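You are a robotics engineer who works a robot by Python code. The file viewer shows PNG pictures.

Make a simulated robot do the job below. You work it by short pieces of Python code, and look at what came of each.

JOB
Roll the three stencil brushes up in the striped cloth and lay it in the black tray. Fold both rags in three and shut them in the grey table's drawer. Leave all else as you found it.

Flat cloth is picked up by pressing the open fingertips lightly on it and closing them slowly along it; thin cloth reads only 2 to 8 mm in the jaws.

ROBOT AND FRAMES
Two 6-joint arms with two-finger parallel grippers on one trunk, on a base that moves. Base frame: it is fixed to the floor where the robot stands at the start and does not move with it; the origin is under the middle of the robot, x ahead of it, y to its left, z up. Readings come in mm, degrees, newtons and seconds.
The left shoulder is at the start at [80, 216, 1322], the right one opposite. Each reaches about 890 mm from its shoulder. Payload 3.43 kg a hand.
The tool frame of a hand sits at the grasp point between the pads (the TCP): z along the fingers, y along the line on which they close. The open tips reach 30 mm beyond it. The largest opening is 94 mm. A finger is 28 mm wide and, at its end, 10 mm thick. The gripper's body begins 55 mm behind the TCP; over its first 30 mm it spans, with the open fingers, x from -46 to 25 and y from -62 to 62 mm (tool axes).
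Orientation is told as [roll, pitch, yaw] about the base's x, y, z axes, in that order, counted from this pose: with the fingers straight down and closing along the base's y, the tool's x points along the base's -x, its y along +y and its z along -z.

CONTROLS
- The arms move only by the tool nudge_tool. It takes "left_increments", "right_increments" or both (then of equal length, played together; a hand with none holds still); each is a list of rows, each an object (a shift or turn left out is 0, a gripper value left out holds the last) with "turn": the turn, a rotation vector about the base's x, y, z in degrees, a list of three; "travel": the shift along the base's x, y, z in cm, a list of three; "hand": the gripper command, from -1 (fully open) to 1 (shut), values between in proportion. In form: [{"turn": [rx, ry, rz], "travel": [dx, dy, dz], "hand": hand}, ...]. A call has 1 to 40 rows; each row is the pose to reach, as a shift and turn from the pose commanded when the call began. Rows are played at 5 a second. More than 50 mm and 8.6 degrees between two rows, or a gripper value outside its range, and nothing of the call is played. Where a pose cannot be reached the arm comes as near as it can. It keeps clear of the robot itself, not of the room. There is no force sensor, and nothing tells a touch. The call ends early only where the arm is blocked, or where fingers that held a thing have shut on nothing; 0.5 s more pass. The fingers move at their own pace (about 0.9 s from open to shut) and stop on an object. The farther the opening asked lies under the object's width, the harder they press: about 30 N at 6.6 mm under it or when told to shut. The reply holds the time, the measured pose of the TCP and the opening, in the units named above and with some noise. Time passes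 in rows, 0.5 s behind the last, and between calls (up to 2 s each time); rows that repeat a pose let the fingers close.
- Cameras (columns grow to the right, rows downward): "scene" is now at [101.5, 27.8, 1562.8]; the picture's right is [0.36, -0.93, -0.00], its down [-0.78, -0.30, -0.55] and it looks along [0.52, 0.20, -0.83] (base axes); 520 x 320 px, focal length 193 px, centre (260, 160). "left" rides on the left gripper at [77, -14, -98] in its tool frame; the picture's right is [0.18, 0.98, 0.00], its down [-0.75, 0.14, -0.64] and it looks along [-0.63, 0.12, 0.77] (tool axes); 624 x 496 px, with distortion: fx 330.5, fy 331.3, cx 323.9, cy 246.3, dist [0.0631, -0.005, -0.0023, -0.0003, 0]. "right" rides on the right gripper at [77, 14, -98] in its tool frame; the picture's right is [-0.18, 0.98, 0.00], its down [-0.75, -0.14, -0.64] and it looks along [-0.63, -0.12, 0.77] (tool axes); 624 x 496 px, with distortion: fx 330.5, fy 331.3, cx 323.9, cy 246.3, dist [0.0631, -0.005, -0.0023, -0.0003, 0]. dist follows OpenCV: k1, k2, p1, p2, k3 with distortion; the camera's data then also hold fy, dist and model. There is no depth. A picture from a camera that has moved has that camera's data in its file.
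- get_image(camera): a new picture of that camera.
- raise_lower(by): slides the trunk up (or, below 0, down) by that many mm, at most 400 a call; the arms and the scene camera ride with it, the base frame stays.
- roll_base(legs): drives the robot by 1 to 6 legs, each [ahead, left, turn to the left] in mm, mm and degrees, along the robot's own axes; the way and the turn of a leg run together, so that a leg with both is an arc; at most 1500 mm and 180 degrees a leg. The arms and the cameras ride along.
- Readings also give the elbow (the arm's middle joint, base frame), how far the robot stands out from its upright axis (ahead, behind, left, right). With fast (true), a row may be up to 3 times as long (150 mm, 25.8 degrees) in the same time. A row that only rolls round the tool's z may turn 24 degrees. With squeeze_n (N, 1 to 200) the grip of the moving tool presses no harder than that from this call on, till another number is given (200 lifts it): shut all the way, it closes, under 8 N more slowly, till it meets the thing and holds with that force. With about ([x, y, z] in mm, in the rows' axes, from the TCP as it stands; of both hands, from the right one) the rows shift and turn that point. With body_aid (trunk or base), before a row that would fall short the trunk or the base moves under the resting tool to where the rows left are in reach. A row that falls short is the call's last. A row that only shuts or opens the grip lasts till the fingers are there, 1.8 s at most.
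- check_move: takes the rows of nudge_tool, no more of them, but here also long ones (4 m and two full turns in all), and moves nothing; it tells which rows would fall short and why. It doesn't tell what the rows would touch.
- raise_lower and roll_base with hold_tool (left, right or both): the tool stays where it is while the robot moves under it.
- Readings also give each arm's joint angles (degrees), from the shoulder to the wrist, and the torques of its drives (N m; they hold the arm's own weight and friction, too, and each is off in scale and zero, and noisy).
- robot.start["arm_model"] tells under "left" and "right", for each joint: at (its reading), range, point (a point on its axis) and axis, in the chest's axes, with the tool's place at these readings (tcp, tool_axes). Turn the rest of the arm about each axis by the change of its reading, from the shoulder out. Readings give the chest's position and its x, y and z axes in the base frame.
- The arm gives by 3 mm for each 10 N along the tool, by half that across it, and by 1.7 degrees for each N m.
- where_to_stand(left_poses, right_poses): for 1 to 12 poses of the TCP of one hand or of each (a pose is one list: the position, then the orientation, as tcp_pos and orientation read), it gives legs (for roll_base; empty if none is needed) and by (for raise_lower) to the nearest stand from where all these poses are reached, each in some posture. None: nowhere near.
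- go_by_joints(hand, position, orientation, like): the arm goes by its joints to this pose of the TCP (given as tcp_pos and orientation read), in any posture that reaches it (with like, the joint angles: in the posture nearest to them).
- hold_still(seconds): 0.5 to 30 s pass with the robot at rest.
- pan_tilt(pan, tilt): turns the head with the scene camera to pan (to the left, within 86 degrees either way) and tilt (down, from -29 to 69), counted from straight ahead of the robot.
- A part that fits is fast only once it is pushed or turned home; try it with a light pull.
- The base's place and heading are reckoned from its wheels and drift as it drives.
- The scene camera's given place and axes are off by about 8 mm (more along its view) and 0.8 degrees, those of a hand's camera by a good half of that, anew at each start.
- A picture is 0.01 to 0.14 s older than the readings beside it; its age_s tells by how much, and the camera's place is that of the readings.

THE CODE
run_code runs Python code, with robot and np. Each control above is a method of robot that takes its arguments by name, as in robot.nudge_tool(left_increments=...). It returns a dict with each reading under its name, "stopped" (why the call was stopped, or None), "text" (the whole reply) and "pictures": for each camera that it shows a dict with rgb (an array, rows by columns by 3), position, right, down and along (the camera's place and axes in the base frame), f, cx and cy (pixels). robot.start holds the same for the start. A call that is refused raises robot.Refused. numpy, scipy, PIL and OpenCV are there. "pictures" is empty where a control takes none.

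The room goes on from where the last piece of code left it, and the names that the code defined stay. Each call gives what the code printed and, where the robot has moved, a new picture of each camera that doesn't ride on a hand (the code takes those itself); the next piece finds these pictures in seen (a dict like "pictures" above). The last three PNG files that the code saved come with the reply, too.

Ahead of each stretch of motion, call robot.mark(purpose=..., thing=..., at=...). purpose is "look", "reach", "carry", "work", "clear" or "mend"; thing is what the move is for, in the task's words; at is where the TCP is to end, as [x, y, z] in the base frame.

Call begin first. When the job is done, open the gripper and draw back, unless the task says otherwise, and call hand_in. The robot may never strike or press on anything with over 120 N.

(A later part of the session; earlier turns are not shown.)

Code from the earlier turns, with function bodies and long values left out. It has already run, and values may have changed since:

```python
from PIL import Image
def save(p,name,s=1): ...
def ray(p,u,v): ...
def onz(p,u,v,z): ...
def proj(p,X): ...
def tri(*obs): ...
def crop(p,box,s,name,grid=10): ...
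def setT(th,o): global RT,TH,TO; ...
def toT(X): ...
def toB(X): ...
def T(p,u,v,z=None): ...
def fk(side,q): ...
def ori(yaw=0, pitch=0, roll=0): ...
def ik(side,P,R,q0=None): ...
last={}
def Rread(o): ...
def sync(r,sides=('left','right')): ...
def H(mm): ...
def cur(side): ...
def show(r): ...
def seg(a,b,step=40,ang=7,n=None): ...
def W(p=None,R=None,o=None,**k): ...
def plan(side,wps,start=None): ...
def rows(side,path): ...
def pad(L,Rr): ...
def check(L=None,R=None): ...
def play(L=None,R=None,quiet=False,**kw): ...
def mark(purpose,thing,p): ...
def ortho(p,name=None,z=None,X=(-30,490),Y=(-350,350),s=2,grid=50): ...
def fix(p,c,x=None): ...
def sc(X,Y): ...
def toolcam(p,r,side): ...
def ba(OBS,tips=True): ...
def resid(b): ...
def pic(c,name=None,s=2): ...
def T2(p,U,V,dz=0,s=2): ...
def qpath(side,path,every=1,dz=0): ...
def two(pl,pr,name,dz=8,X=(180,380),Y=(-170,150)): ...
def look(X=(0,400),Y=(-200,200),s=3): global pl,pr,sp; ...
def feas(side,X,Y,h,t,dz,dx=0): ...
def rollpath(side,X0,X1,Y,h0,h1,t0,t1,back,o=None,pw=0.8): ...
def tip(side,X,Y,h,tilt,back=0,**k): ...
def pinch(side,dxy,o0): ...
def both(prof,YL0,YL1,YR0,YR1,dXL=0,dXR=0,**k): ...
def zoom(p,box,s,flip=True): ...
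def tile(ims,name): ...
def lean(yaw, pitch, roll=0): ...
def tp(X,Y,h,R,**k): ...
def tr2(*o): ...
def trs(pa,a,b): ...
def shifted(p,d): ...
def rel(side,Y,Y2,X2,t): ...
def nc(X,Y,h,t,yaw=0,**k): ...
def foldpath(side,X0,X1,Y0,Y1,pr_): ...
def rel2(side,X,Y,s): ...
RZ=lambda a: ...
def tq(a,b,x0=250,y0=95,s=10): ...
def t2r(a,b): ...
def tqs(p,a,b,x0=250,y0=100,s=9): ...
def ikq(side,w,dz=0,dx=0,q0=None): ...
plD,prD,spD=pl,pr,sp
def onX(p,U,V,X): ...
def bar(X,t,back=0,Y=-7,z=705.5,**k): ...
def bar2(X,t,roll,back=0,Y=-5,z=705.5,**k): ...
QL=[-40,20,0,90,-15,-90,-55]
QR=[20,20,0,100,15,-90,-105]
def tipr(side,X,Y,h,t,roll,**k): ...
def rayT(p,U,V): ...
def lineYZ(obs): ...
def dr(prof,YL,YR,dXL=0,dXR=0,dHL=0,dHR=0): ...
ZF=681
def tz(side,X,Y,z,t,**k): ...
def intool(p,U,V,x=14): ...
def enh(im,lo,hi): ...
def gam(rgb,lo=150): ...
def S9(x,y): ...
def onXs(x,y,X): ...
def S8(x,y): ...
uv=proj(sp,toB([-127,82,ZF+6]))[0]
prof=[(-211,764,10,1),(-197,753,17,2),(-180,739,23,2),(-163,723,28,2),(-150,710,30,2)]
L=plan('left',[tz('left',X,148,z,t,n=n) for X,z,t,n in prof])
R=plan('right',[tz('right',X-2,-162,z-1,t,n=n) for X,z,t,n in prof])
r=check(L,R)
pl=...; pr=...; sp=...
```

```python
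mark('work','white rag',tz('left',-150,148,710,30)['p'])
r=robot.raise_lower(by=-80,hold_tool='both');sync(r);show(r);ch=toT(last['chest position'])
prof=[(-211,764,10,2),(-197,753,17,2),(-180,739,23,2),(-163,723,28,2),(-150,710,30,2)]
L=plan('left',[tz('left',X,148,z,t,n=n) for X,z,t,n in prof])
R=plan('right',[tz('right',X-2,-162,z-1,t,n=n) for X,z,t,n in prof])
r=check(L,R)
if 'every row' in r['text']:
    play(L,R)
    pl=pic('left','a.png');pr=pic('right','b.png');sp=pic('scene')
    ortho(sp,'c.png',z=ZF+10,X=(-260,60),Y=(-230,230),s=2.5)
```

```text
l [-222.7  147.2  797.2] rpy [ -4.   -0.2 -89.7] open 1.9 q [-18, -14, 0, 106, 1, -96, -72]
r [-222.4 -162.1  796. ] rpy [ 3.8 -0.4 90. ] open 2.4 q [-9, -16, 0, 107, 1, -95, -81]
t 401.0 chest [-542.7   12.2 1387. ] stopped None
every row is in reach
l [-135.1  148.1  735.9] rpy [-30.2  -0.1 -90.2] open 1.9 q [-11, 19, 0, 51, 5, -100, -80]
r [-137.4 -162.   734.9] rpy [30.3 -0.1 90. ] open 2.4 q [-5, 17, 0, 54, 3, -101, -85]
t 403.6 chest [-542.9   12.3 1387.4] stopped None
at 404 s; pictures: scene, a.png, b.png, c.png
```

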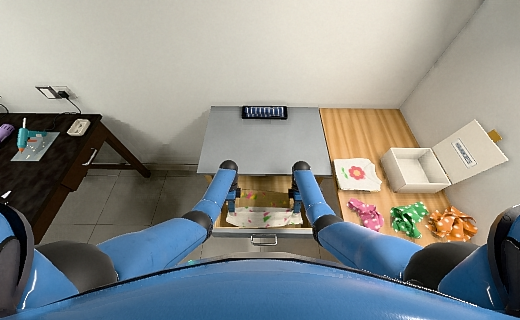

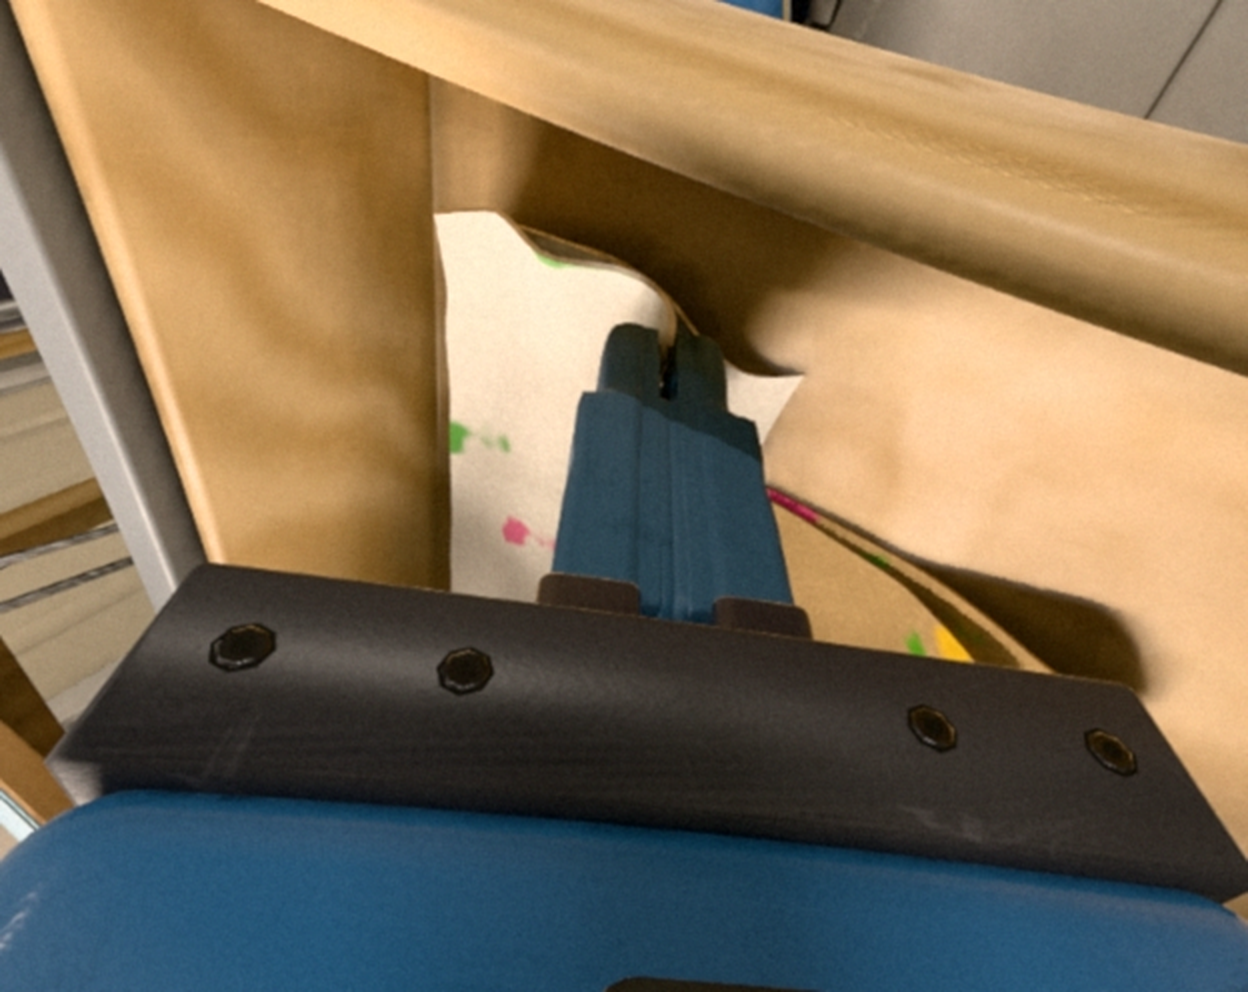

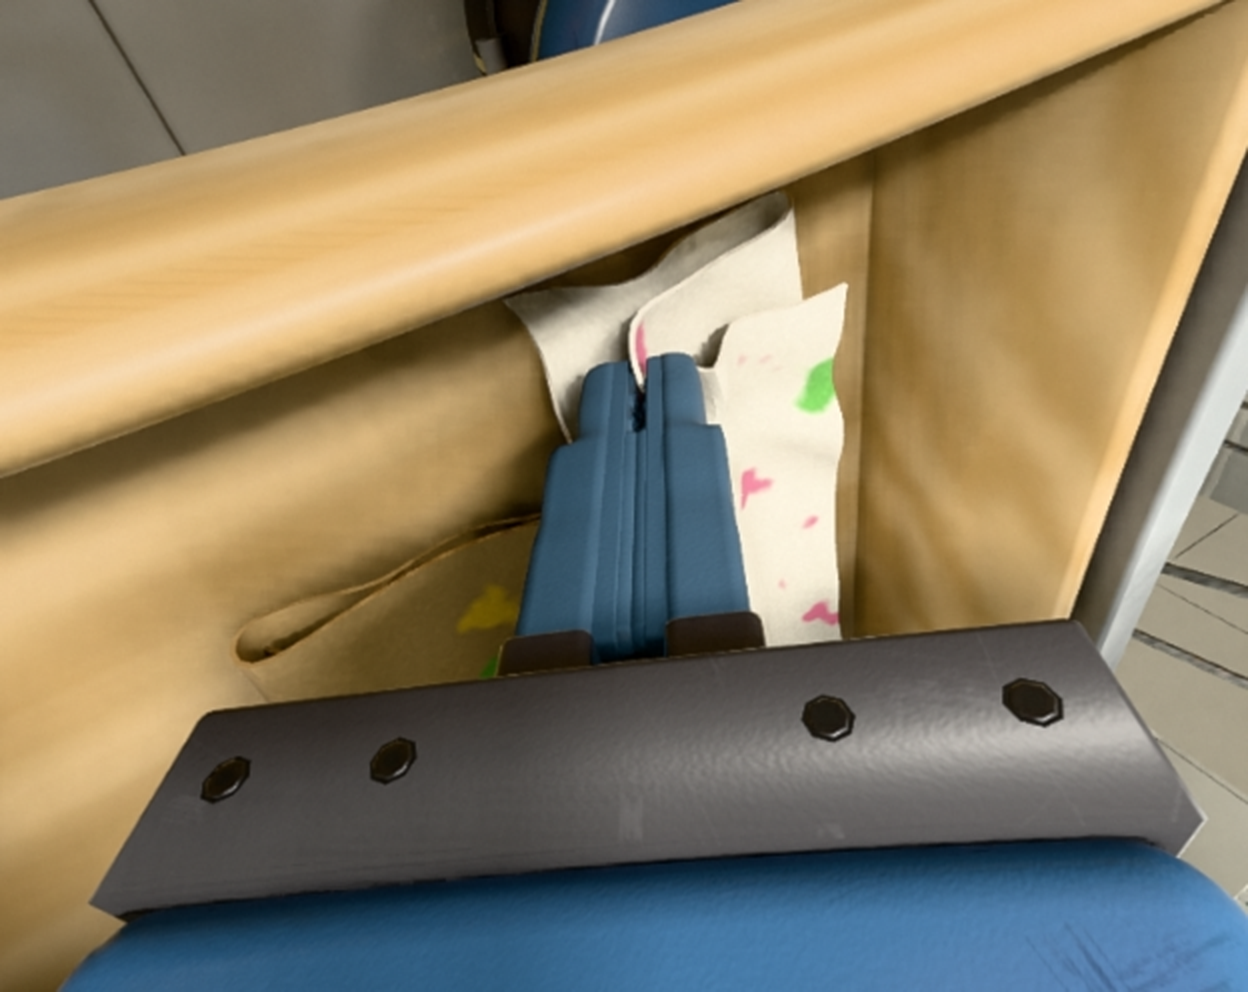

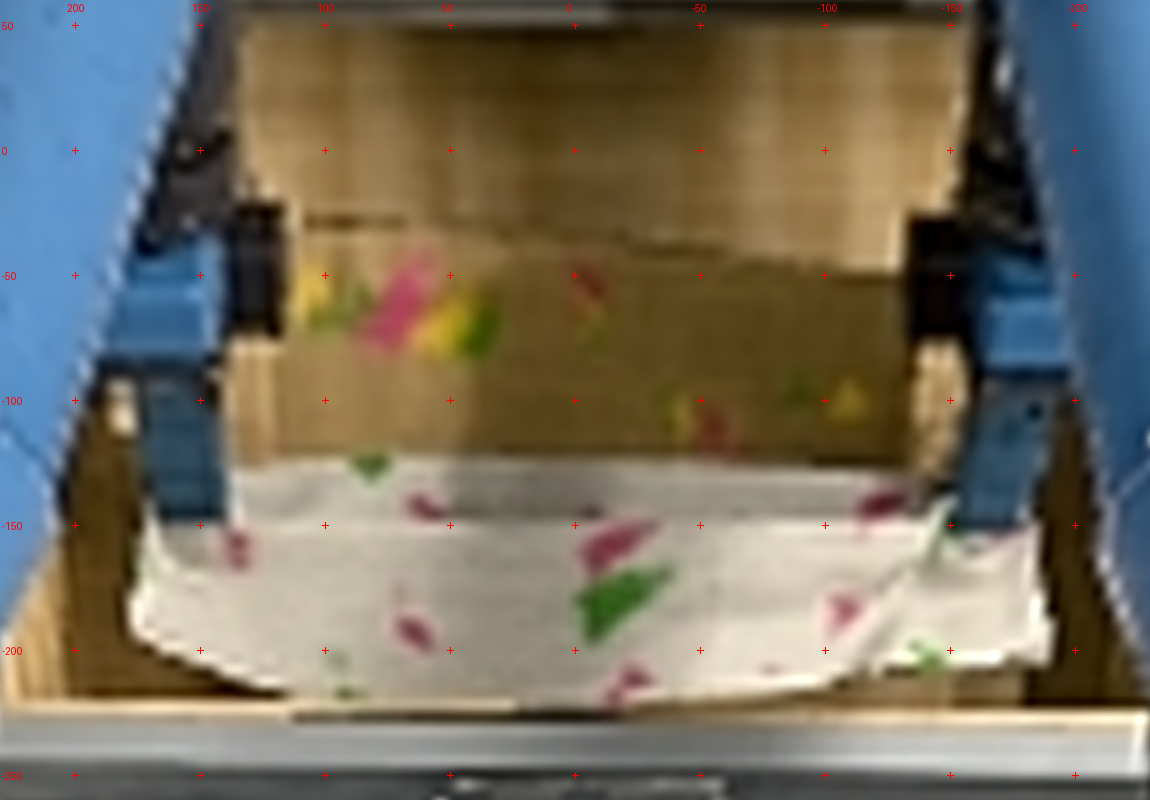

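```python
for z in (686,694,702): print(z,'L fold',T2(pl,500,213,z-800),'flap',T2(pl,436,213,z-800),T2(pl,450,500,z-800),'hem',T2(pl,803,375,z-800),'R fold',T2(pr,790,195,z-800),T2(pr,802,295,z-800),'flap',T2(pr,847,284,z-800),T2(pr,838,550,z-800),'hem',T2(pr,505,300,z-800))
uv=proj(sp,toB([-203,-141,ZF+10]))[0];print('green R',trs(pr,(818,388),uv))
uv=proj(sp,toB([-184,-108,ZF+10]))[0];print('pink R',trs(pr,(755,484),uv))
uv=proj(sp,toB([-193,65,ZF+10]))[0];print('pink L',trs(pl,(515,530),uv))
uv=proj(sp,toB([-217,92,ZF+10]))[0];print('green L',trs(pl,(458,437),uv))
uv=proj(sp,toB([-187,179,ZF+10]))[0];print('corner L',trs(pl,(436,213),uv))
uv=proj(sp,toB([-205,-189,ZF+10]))[0];print('fold R',trs(pr,(790,195),uv))
```

```text
686 L fold [-214.3  159.8  686. ] flap [-236.1  152.5  686. ] [-232.2   50.2  686. ] hem [-125.8  153.   686. ] R fold [-213.2 -187.3  686. ] [-216.2 -160.   686. ] flap [-232.4 -156.9  686. ] [-229.9  -48.8  686. ] hem [-135.6 -189.7  686. ]
694 L fold [-207.8  163.4  694. ] flap [-228.3  156.5  694. ] [-224.6   60.   694. ] hem [-124.3  156.9  694. ] R fold [-206.9 -190.6  694. ] [-209.7 -164.8  694. ] flap [-225. -162.  694.] [-222.6  -60.   694. ] hem [-133.7 -192.9  694. ]
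702 L fold [-201.3  166.9  702. ] flap [-220.5  160.4  702. ] [-217.1   69.8  702. ] hem [-122.8  160.8  702. ] R fold [-200.5 -193.9  702. ] [-203.1 -169.7  702. ] flap [-217.5 -167.   702. ] [-215.3  -71.3  702. ] hem [-131.8 -196.1  702. ]
green R (array([-206.7, -140.1,  702.3]), [1.3, 1.3])
pink R (array([-187.3, -109.4,  694.3]), [3.0, 3.0])
pink L (array([-194.7,   65.1,  695.5]), [0.6, 0.6])
green L (array([-218.5,   91.7,  696.7]), [0.2, 0.2])
corner L (array([-196.6,  172.7,  726.7]), [0.0, 0.0])
fold R (array([-206.3, -189.5,  693.8]), [1.2, 1.2])
at 404 s; pictures: none, as the robot has not moved
```

```python
L=plan('left',[tz('left',-135,148,698,30,n=2),tz('left',-135,148,698,30,o=18,n=2),tz('left',-135,148,698,30,back=35,n=2),tz('left',-135,140,800,8,n=4)])
R=plan('right',[tz('right',-138,-162,697,30,n=2),tz('right',-138,-162,697,30,o=18,n=2),tz('right',-138,-162,697,30,back=35,n=2),tz('right',-135,-160,800,8,n=4)])
r=check(L,R)
if 'every row' in r['text']:
    mark('work','white rag',L[1][0]);play(L[:2],R[:2],quiet=True)
    mark('clear','white rag',L[-1][0]);play(L[2:],R[2:])
    pl=pic('left','a.png');pr=pic('right','b.png');sp=pic('scene')
    ortho(sp,'c.png',z=ZF+10,X=(-260,60),Y=(-230,230),s=2.5)
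```

```text
every row is in reach
l [-131.3  140.1  829.9] rpy [ -8.1   0.2 -90.1] open 17.8 q [-14, 3, 0, 95, 2, -106, -76]
r [-132.1 -160.2  830. ] rpy [ 8.4  0.4 90.1] open 17.8 q [-7, 1, 0, 97, 1, -106, -83]
t 408.5 chest [-543.4   12.2 1387.4] stopped None
at 408 s; pictures: scene, a.png, b.png, c.png
```

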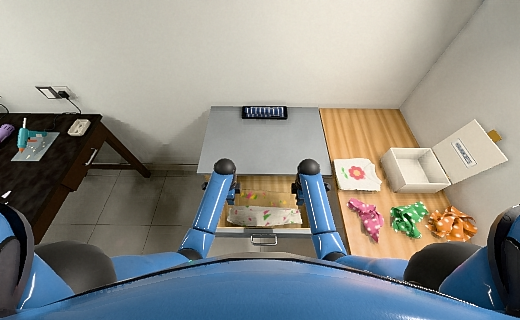

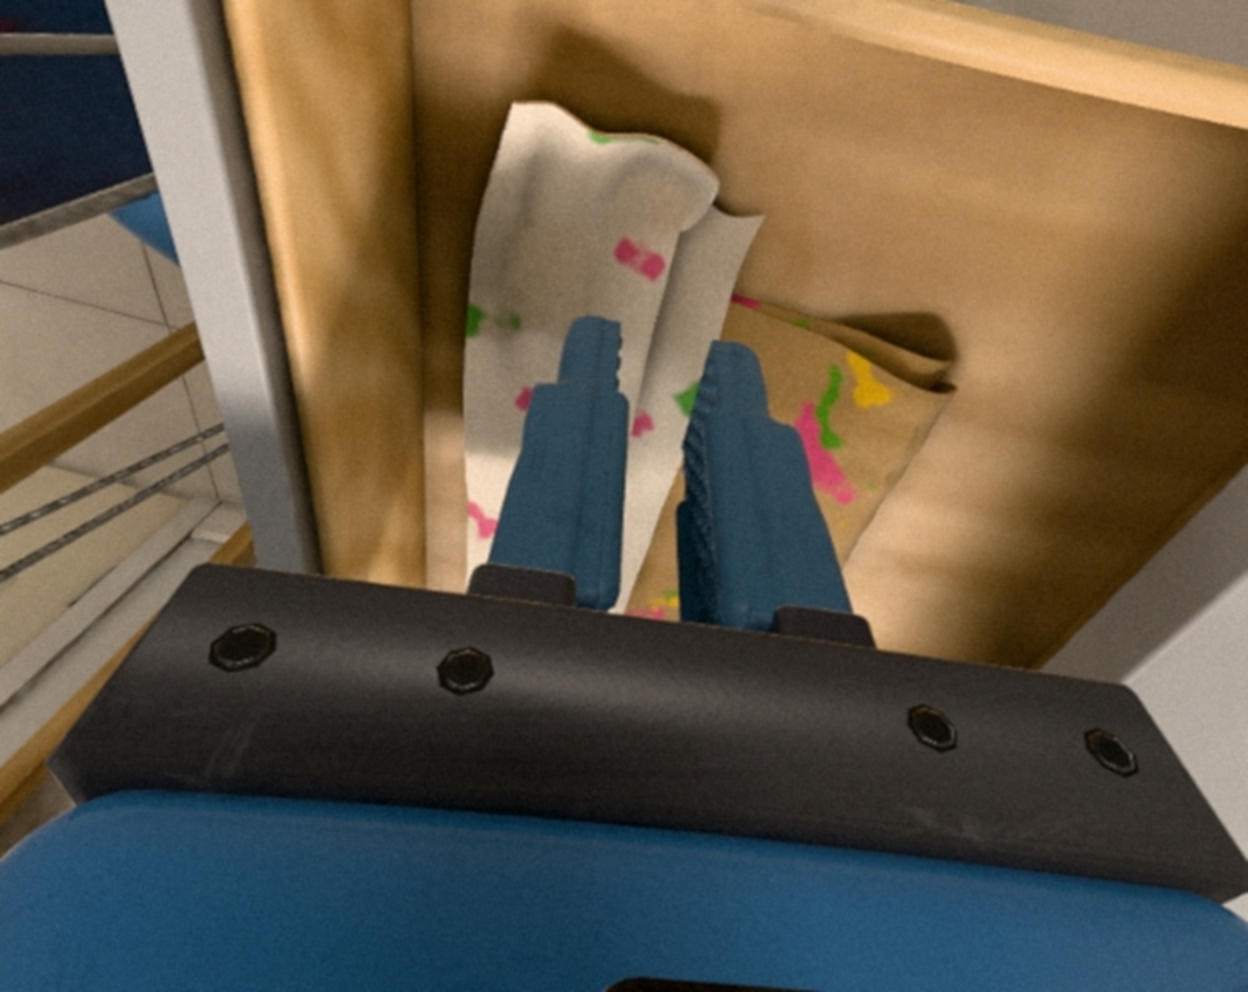

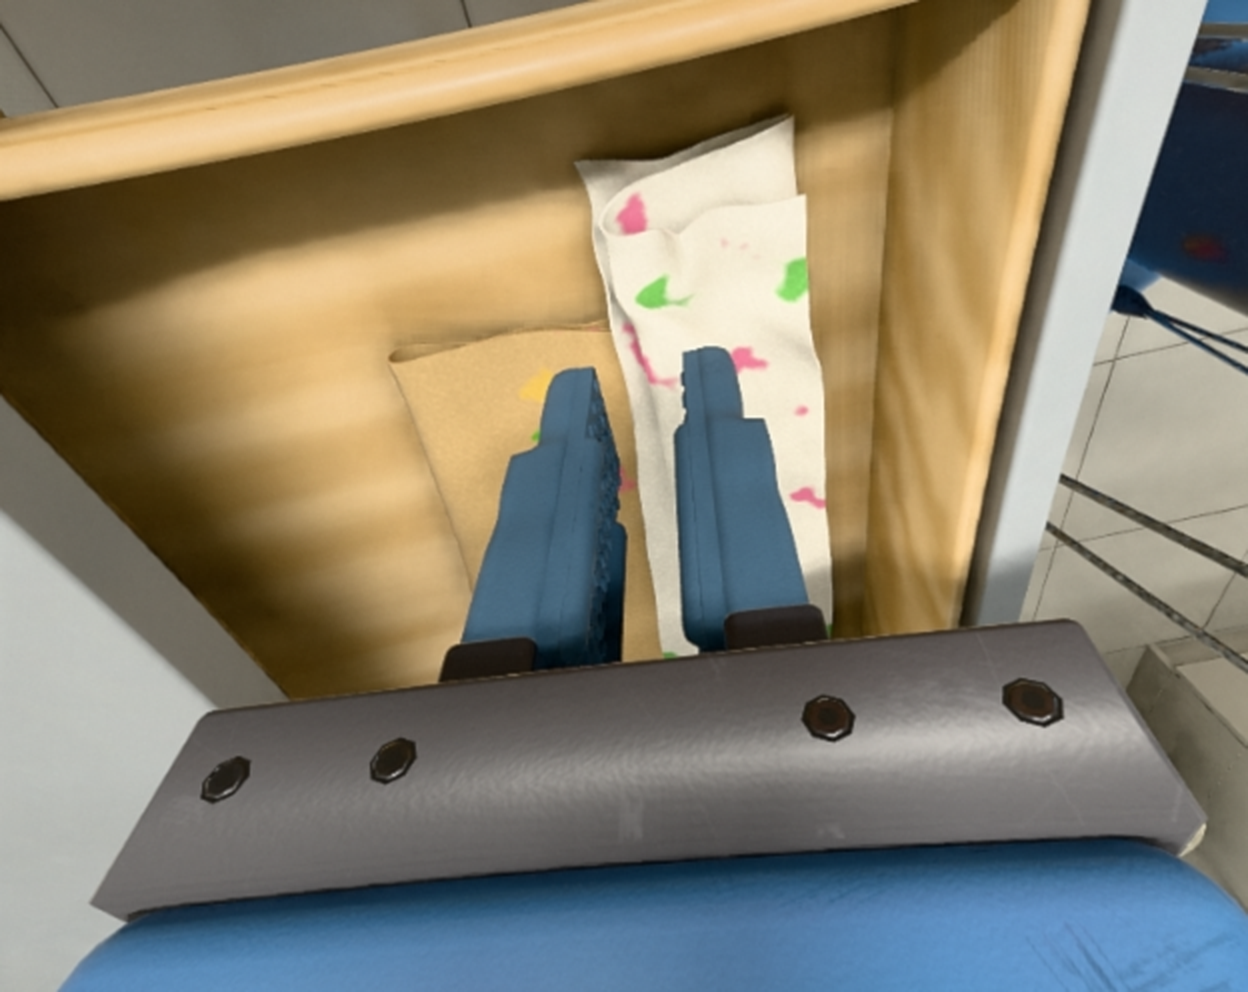

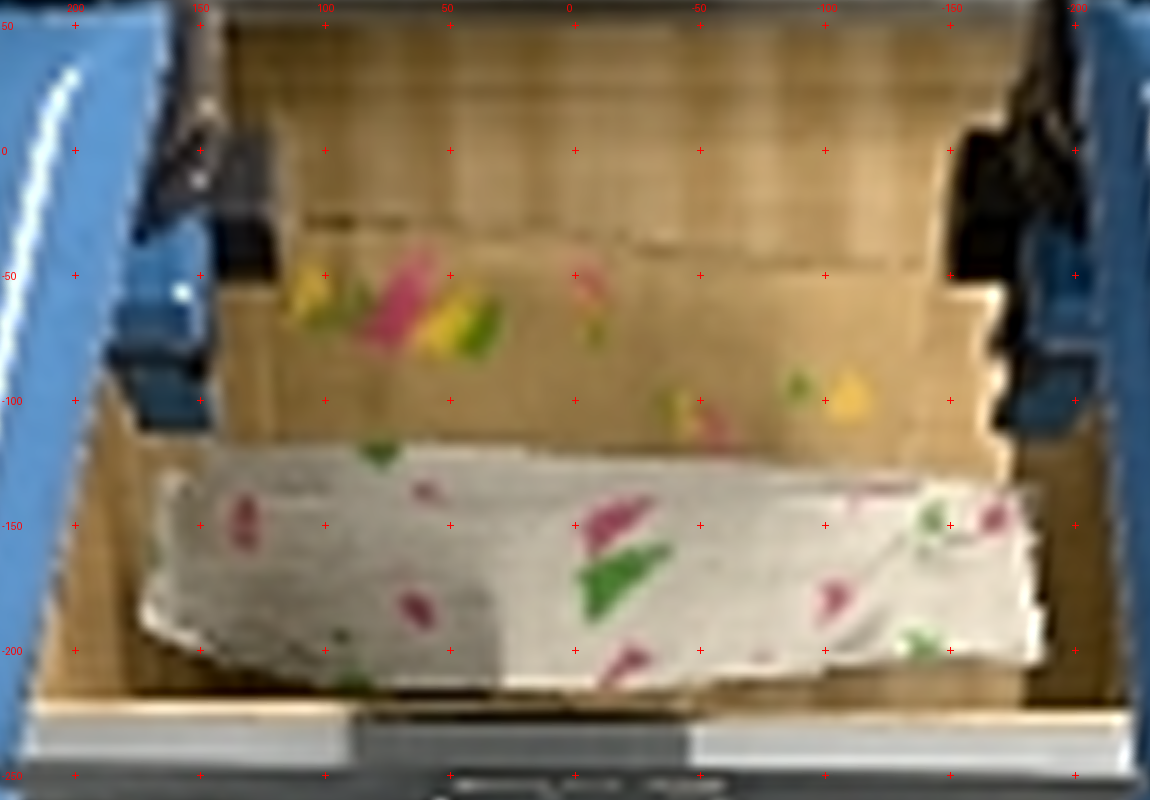

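```python
def SC(x,y,z=ZF+10): return proj(sp,toB([60-y/2.5,230-x/2.5,z]))[0]
print('L flap corner',trs(pl,(513,102),SC(141,618)))
print('L green edge',trs(pl,(610,138),SC(156,555)))
print('L lip',trs(pl,(718,186),SC(168,475)))
print('L pink',trs(pl,(640,258),SC(245,522)))
print('L green',trs(pl,(472,320),SC(347,680)))
print('L pink mid',trs(pl,(482,520),SC(628,665)),tr2((pl,482,520),(pr,807,497)))
print('hem green',trs(pl,(687,400),SC(378,453)))
print('R green',trs(pr,(655,292),SC(932,518)),trs(pr,(794,278),SC(918,645)),'pink',trs(pr,(632,213),SC(995,519)),trs(pr,(748,360),SC(835,598)))
a=ortho(pl,None,z=692,X=(-250,0),Y=(0,210),s=3);b=ortho(pr,None,z=692,X=(-250,0),Y=(-220,0),s=3)
im=Image.new('RGB',(1290,750));im.paste(a,(0,0));im.paste(b,(630,0));im.save('a.png')
Image.fromarray(gam(pl['rgb'][30:230,210:410],30)).resize((1000,1000),Image.BICUBIC).save('b.png')
```

```text
L flap corner (array([-194.5,  169.3,  717.6]), [0.3, 0.3])
L green edge (array([-167.5,  164.9,  708.8]), [0.3, 0.3])
L lip (array([-134. ,  159.8,  705.7]), [1.1, 1.1])
L pink (array([-152.8,  130.7,  702.8]), [0.4, 0.4])
L green (array([-213.1,   90.3,  697. ]), [0.5, 0.5])
L pink mid (array([-206.9,  -20.6,  689.9]), [1.3, 1.3]) (array([-208. ,  -21.9,  687.4]), [0.7, 0.7])
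hem green (array([-124.2,   78.7,  697.5]), [0.9, 0.9])
R green (array([-149.9, -143.1,  694.8]), [1.8, 1.8]) (array([-200.9, -137.1,  697.7]), [1.5, 1.5]) pink (array([-147.8, -169.4,  687.9]), [1.4, 1.4]) (array([-181.7, -105.2,  692.5]), [2.4, 2.4])
at 408 s; pictures: a.png, b.png
```

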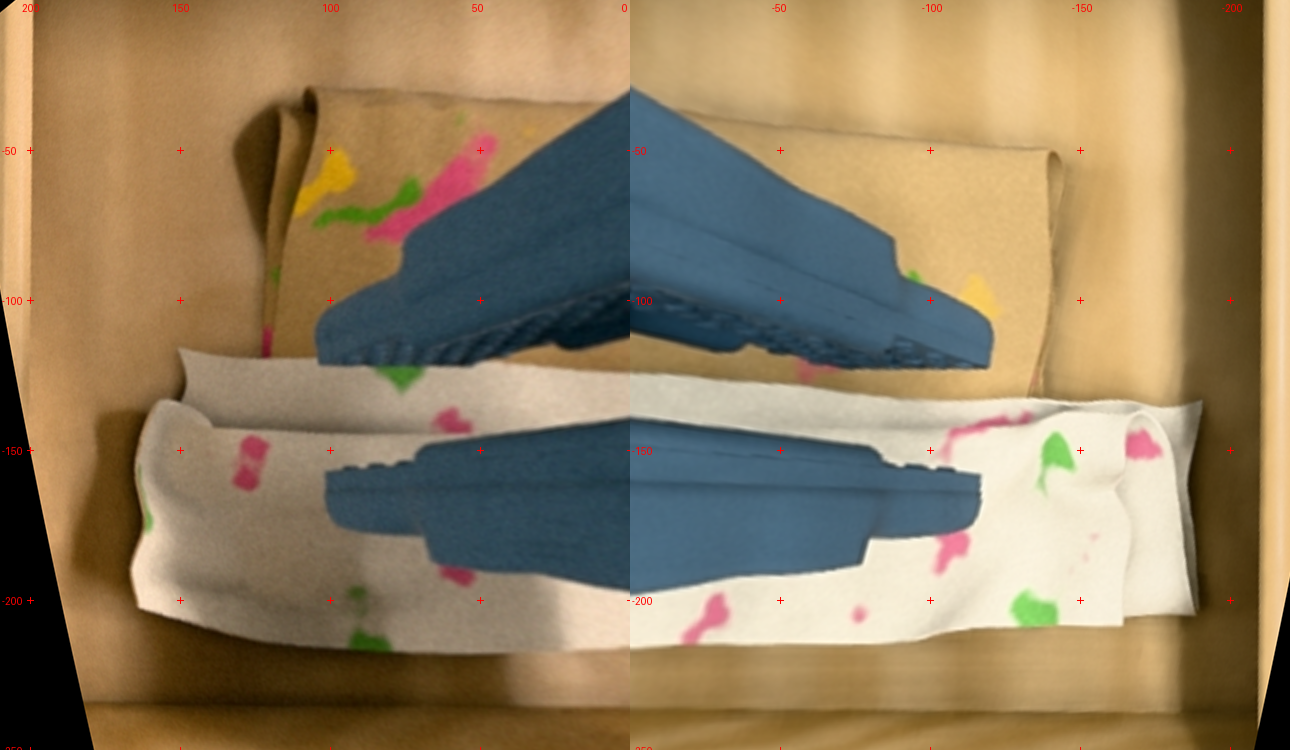

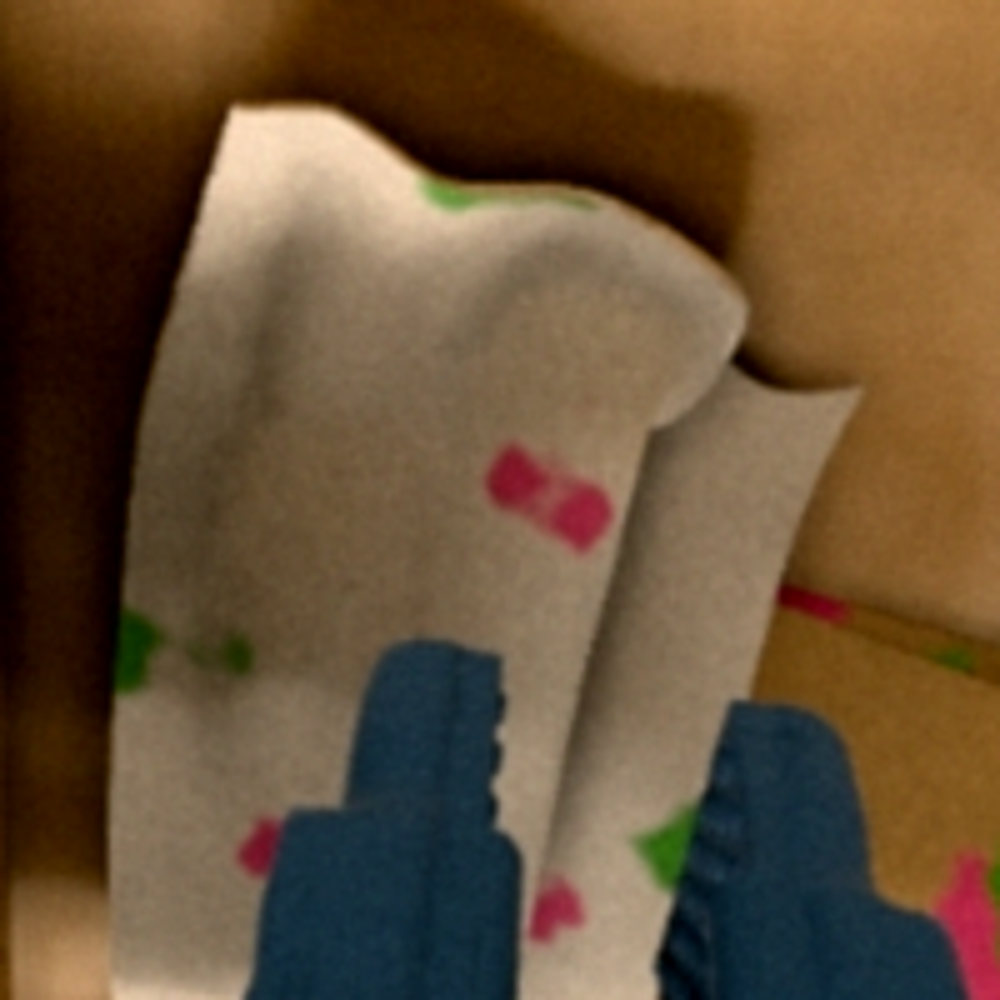

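```python
A=plan('left',[tz('left',-225,80,812,-4,n=3,o=6,soft=1),tz('left',-288,20,795,-11,n=3,o=0,soft=1),tz('left',-289,15,742,-15,n=2)])
B=plan('left',[tz('left',-270,15,741,-17,n=2),tz('left',-20,15,740,-44,n=11),tz('left',2,15,740,-45,n=2),tz('left',11,15,740,-45,n=2)],start=A[-1])
RR=plan('right',[tz('right',-170,-215,900,-15,n=8,o=60)])
r=check(A+B,RR)
```

```text
every row is in reach
at 408 s; pictures: scene
```

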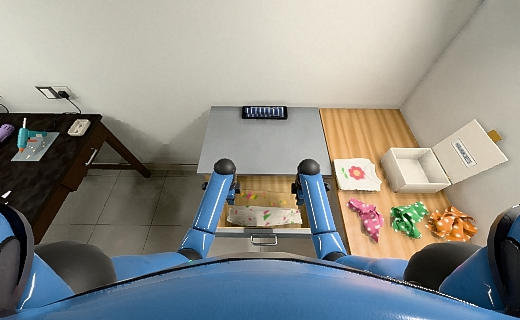

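```python
mark('reach','drawer',A[-1][0]);play(A,RR)
pl=pic('left','a.png');pr=pic('right','b.png');sp=pic('scene')
ortho(sp,'c.png',z=ZF+10,X=(-260,60),Y=(-230,230),s=2.5)
```

```text
l [-296.7   15.4  770. ] rpy [ 14.8   0.3 -90.3] open 0.0 q [-62, -17, 0, 103, -13, -79, -27]
r [-179.1 -215.4  929.1] rpy [-14.8   0.4  90.1] open 59.7 q [3, -18, 0, 132, 0, -100, -93]
t 410.6 chest [-542.5   12.3 1387.4] stopped None
at 411 s; pictures: scene, a.png, b.png, c.png
```

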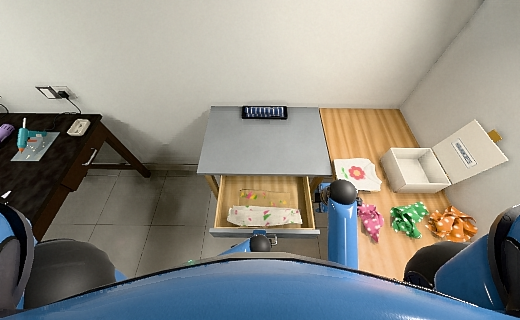

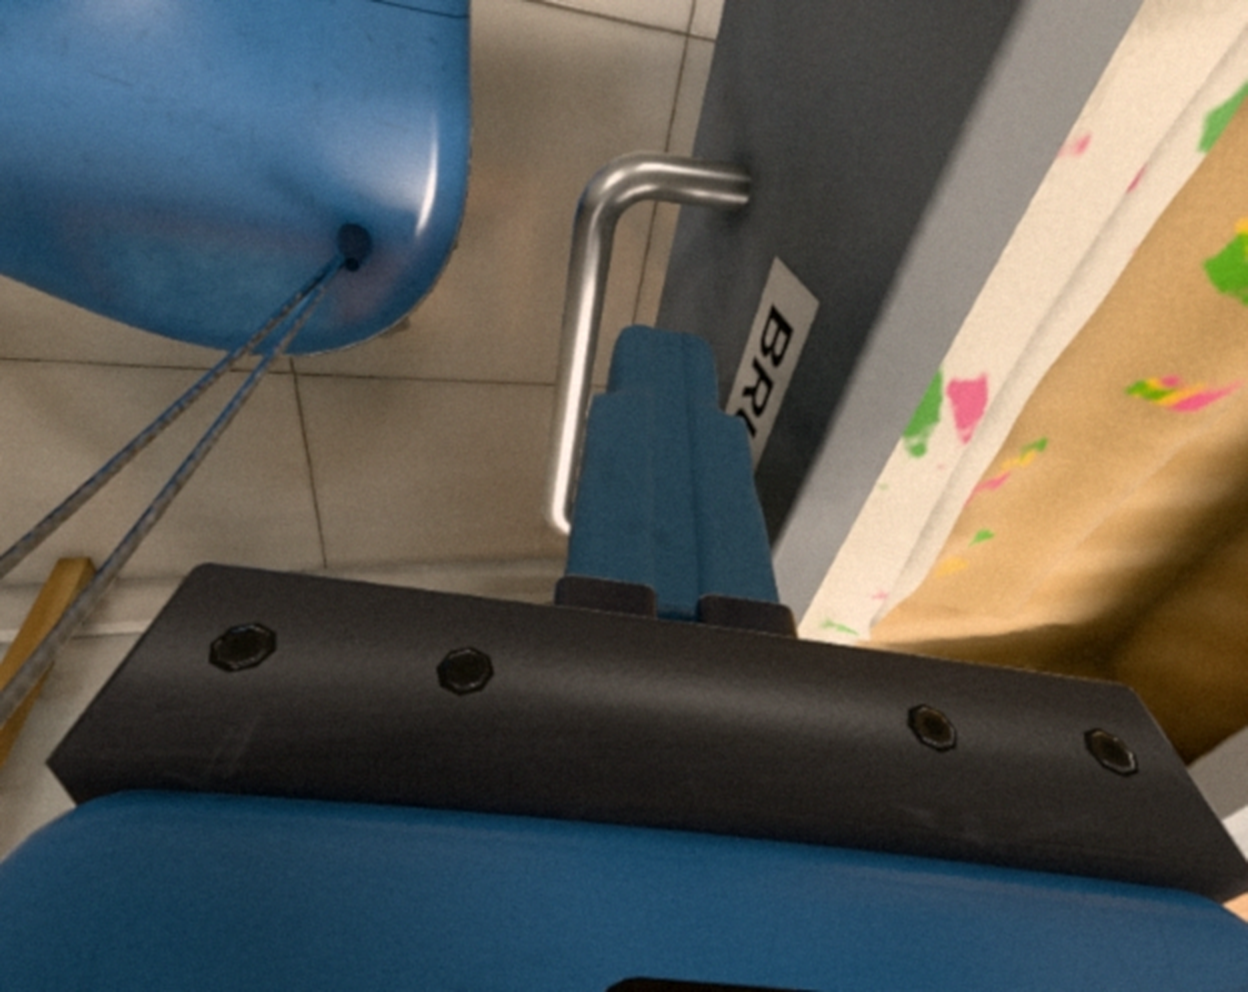

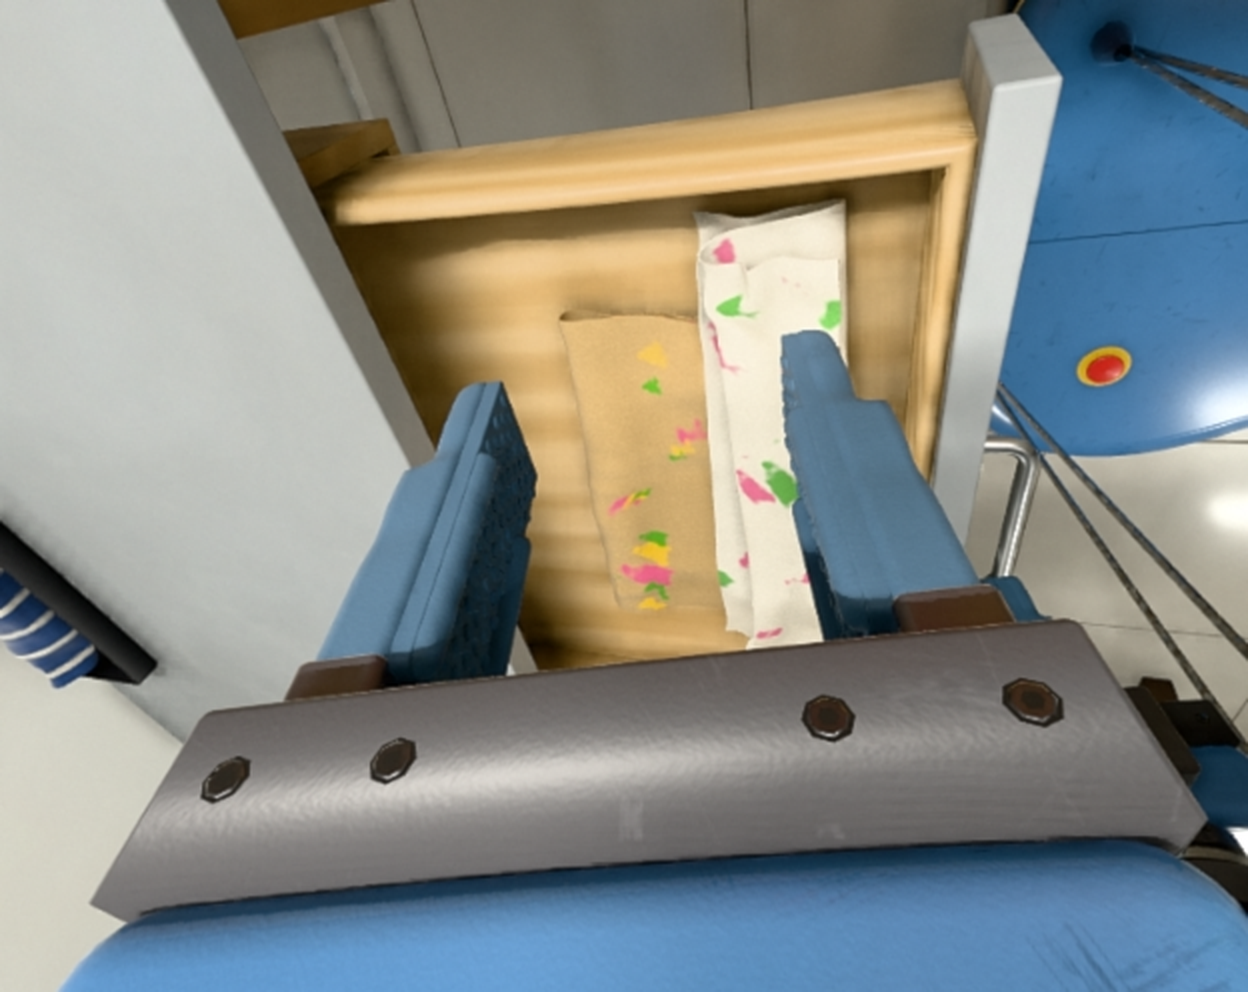

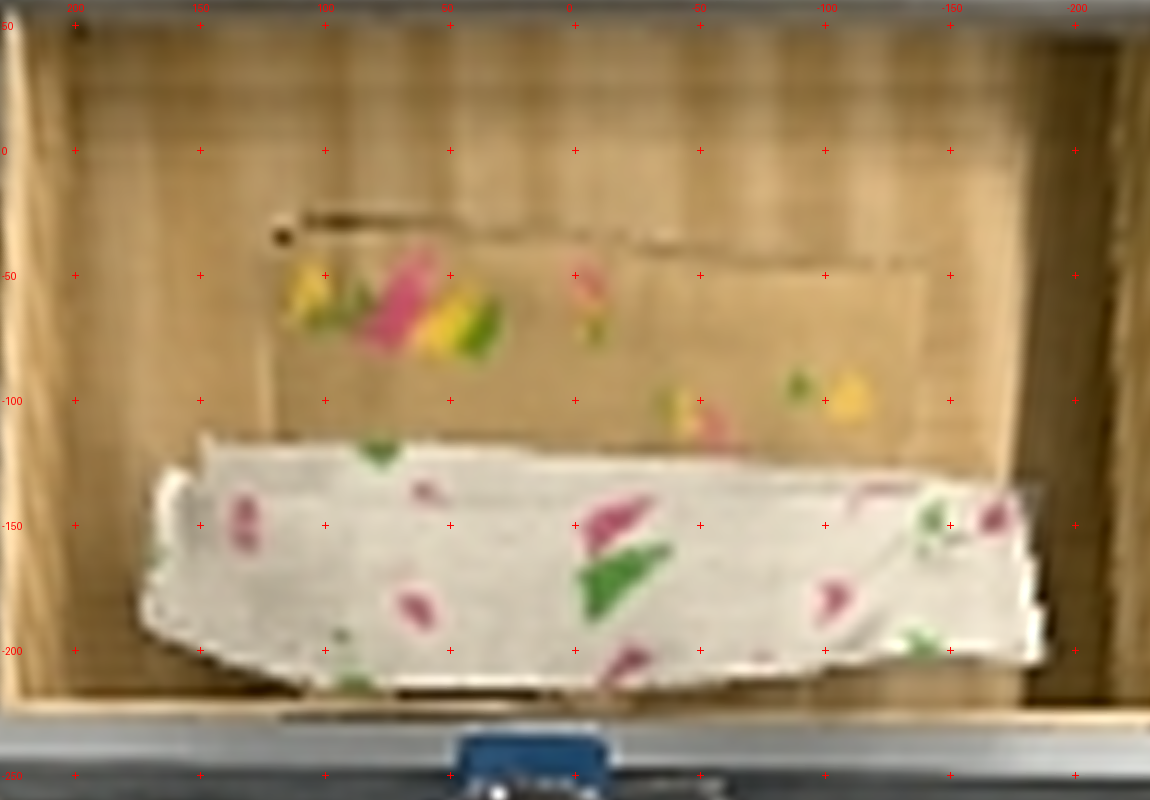

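```python
B=plan('left',[tz('left',-272,15,741,-17,n=2),tz('left',-255,15,741,-19,n=1),tz('left',-20,15,740,-44,n=11),tz('left',2,15,740,-45,n=2),tz('left',11,15,740,-45,n=2)])
mark('work','drawer',B[-1][0]);r=play(B)
print('lag',toT(r['left_tcp_pos'])-cur('left')[0],r['left_joint torques'])
pl=pic('left','a.png');pr=pic('right','b.png');sp=pic('scene')
```

```text
l [-14.8  14.2 758.7] rpy [ 44.    0.4 -90.3] open 0.0 q [-35, 7, 0, 66, -37, -41, -34]
r [-179.8 -215.9  929.3] rpy [-14.8   0.4  90.1] open 59.7 q [3, -18, 0, 132, 0, -100, -93]
t 414.7 chest [-543.7   11.5 1387.4] stopped None
lag [-4.6 -0.8 -2.5] [4.85, 16.03, -0.06, 11.35, -2.08, 0.88, 0.13]
at 415 s; pictures: scene, a.png, b.png
```

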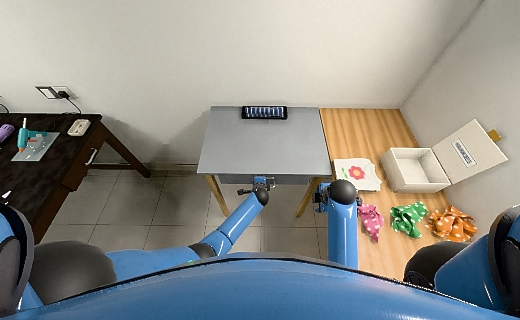

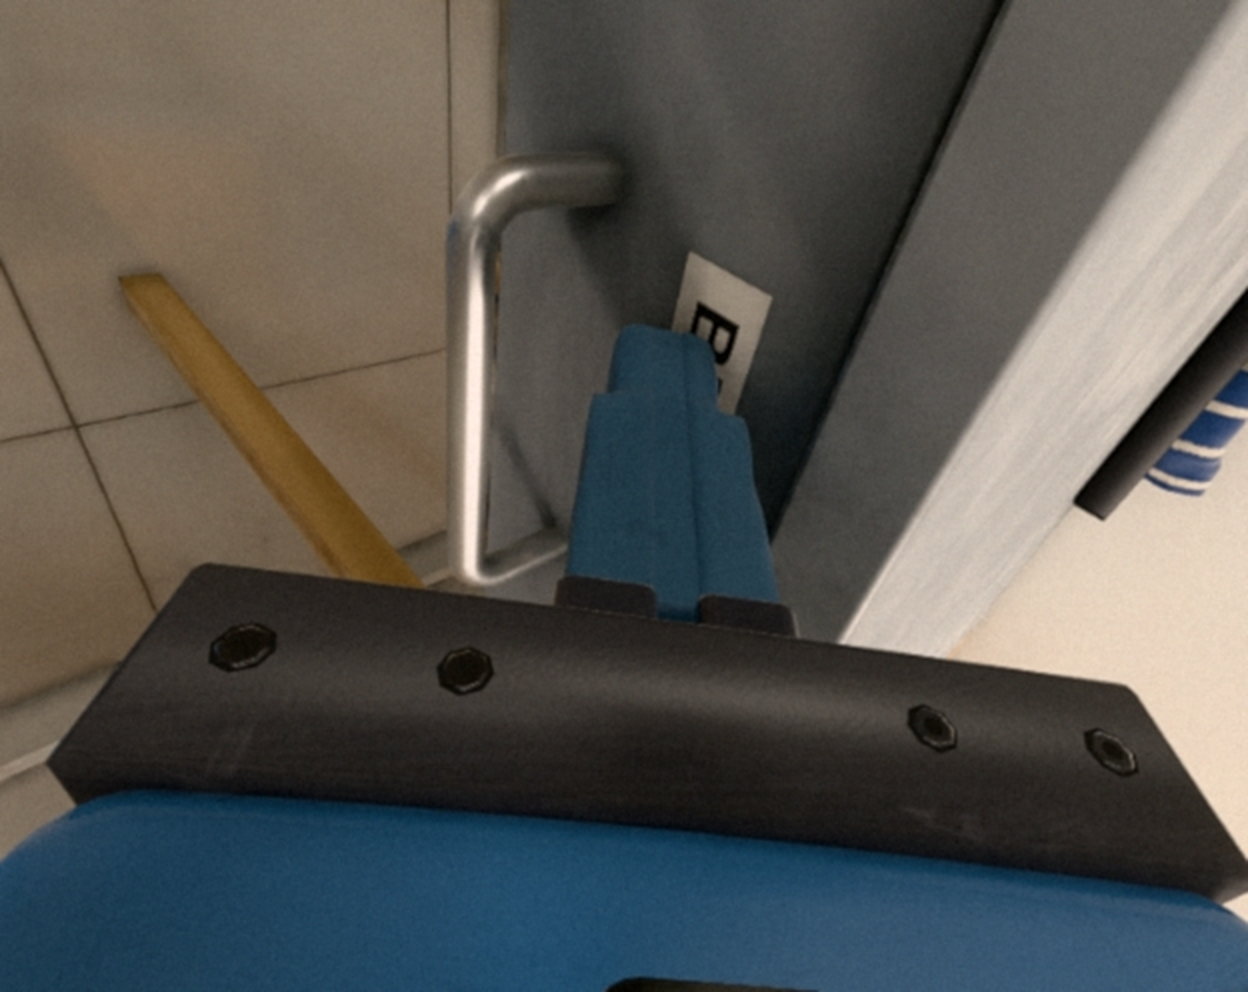

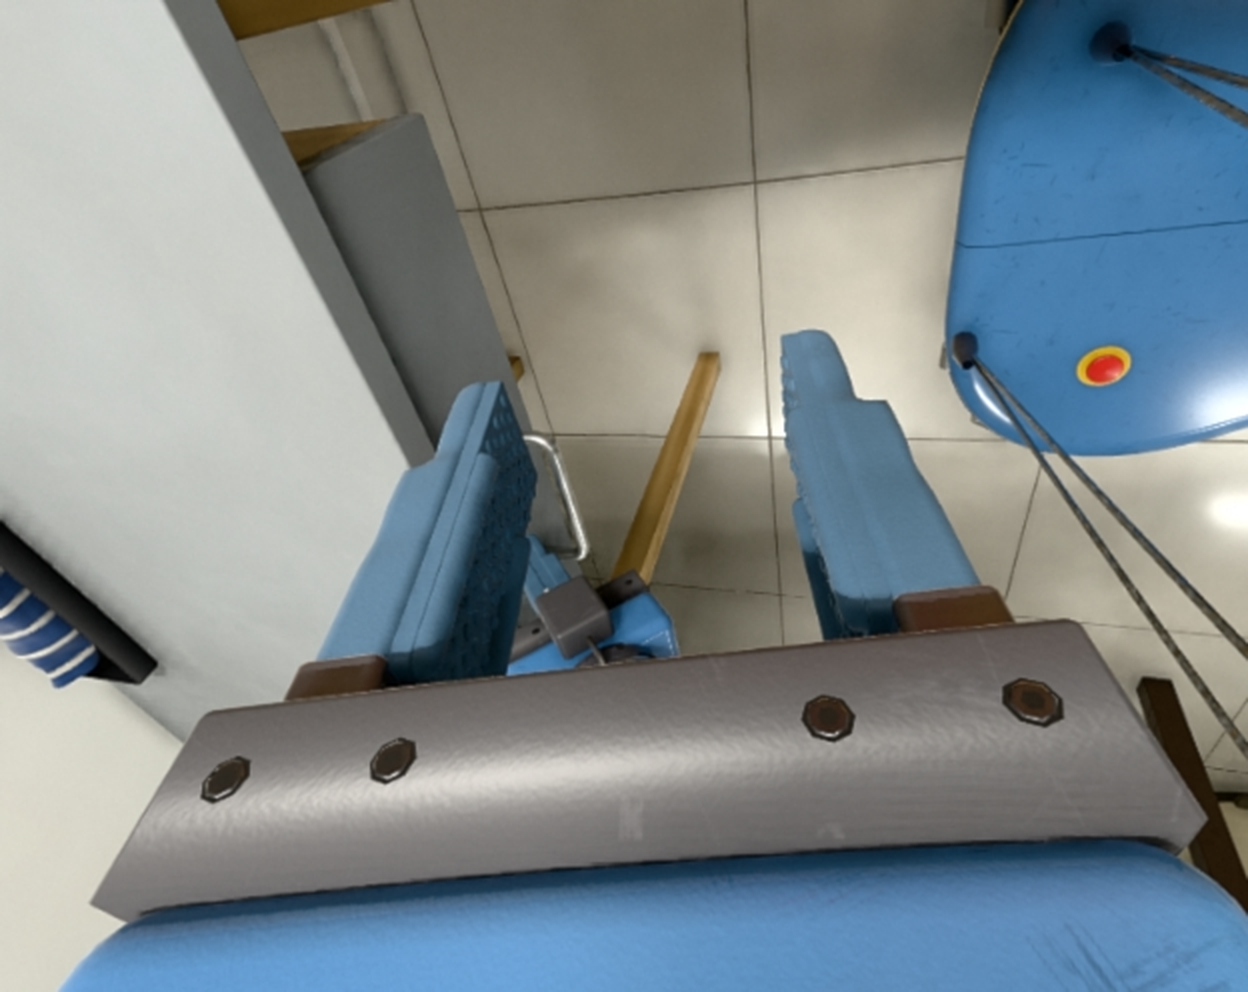

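```python
print(T2(pl,689,251,732.4-800),T2(pl,773,297,752.5-800),T2(pl,622,180,704.8-800),T2(pl,474,578,706-800))
print('before',T2(plD,805,99,732.4-800),T2(plD,869,122,752.5-800),T2(plD,748,48,704.8-800),T2(plD,604,392,706-800))
print(tr2((pl,485,195),(pr,580,555)),tr2((pl,474,578),(pr,548,442)))
```

```text
[ 12.6  41.5 732.4] [ 15.6  40.3 752.5] [ 18.3  45.5 704.8] [-18.3 -60.5 706. ]
before [ 13.4  41.1 732.4] [ 15.2  40.9 752.5] [ 18.9  46.9 704.8] [-18.9 -59.1 706. ]
(array([-17.2,  44.6, 704.8]), [0.5, 0.5]) (array([-20.2, -60.7, 704.6]), [2.3, 2.3])
at 415 s; pictures: none, as the robot has not moved
```

```python
L=plan('left',[tz('left',-35,18,775,-43,n=2,o=15,soft=1),tz('left',-170,190,900,-15,n=7,o=60)])
r=check(L)
if 'every row' in r['text']:
    mark('clear','drawer',L[-1][0]);play(L)
pl=pic('left','a.png');sp=pic('scene')
ortho(sp,'b.png',X=(-120,490),Y=(-360,350),s=1.6)
s0=robot.start['pictures']['scene']['rgb']
im=Image.new('RGB',(1040,1280));im.paste(Image.fromarray(s0).resize((1040,640),Image.BICUBIC),(0,0));im.paste(Image.fromarray(sp['rgb']).resize((1040,640),Image.BICUBIC),(0,640));im.save('c.png')
```

```text
every row is in reach
l [-177.2  190.3  928.7] rpy [ 15.1   0.  -90. ] open 60.2 q [-10, -17, 0, 131, -2, -99, -82]
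r [-179.3 -215.4  929.2] rpy [-14.7   0.4  90.1] open 59.7 q [3, -18, 0, 132, 0, -100, -93]
t 417.4 chest [-542.9   12.3 1387.4] stopped None
at 417 s; pictures: scene, a.png, b.png, c.png
```

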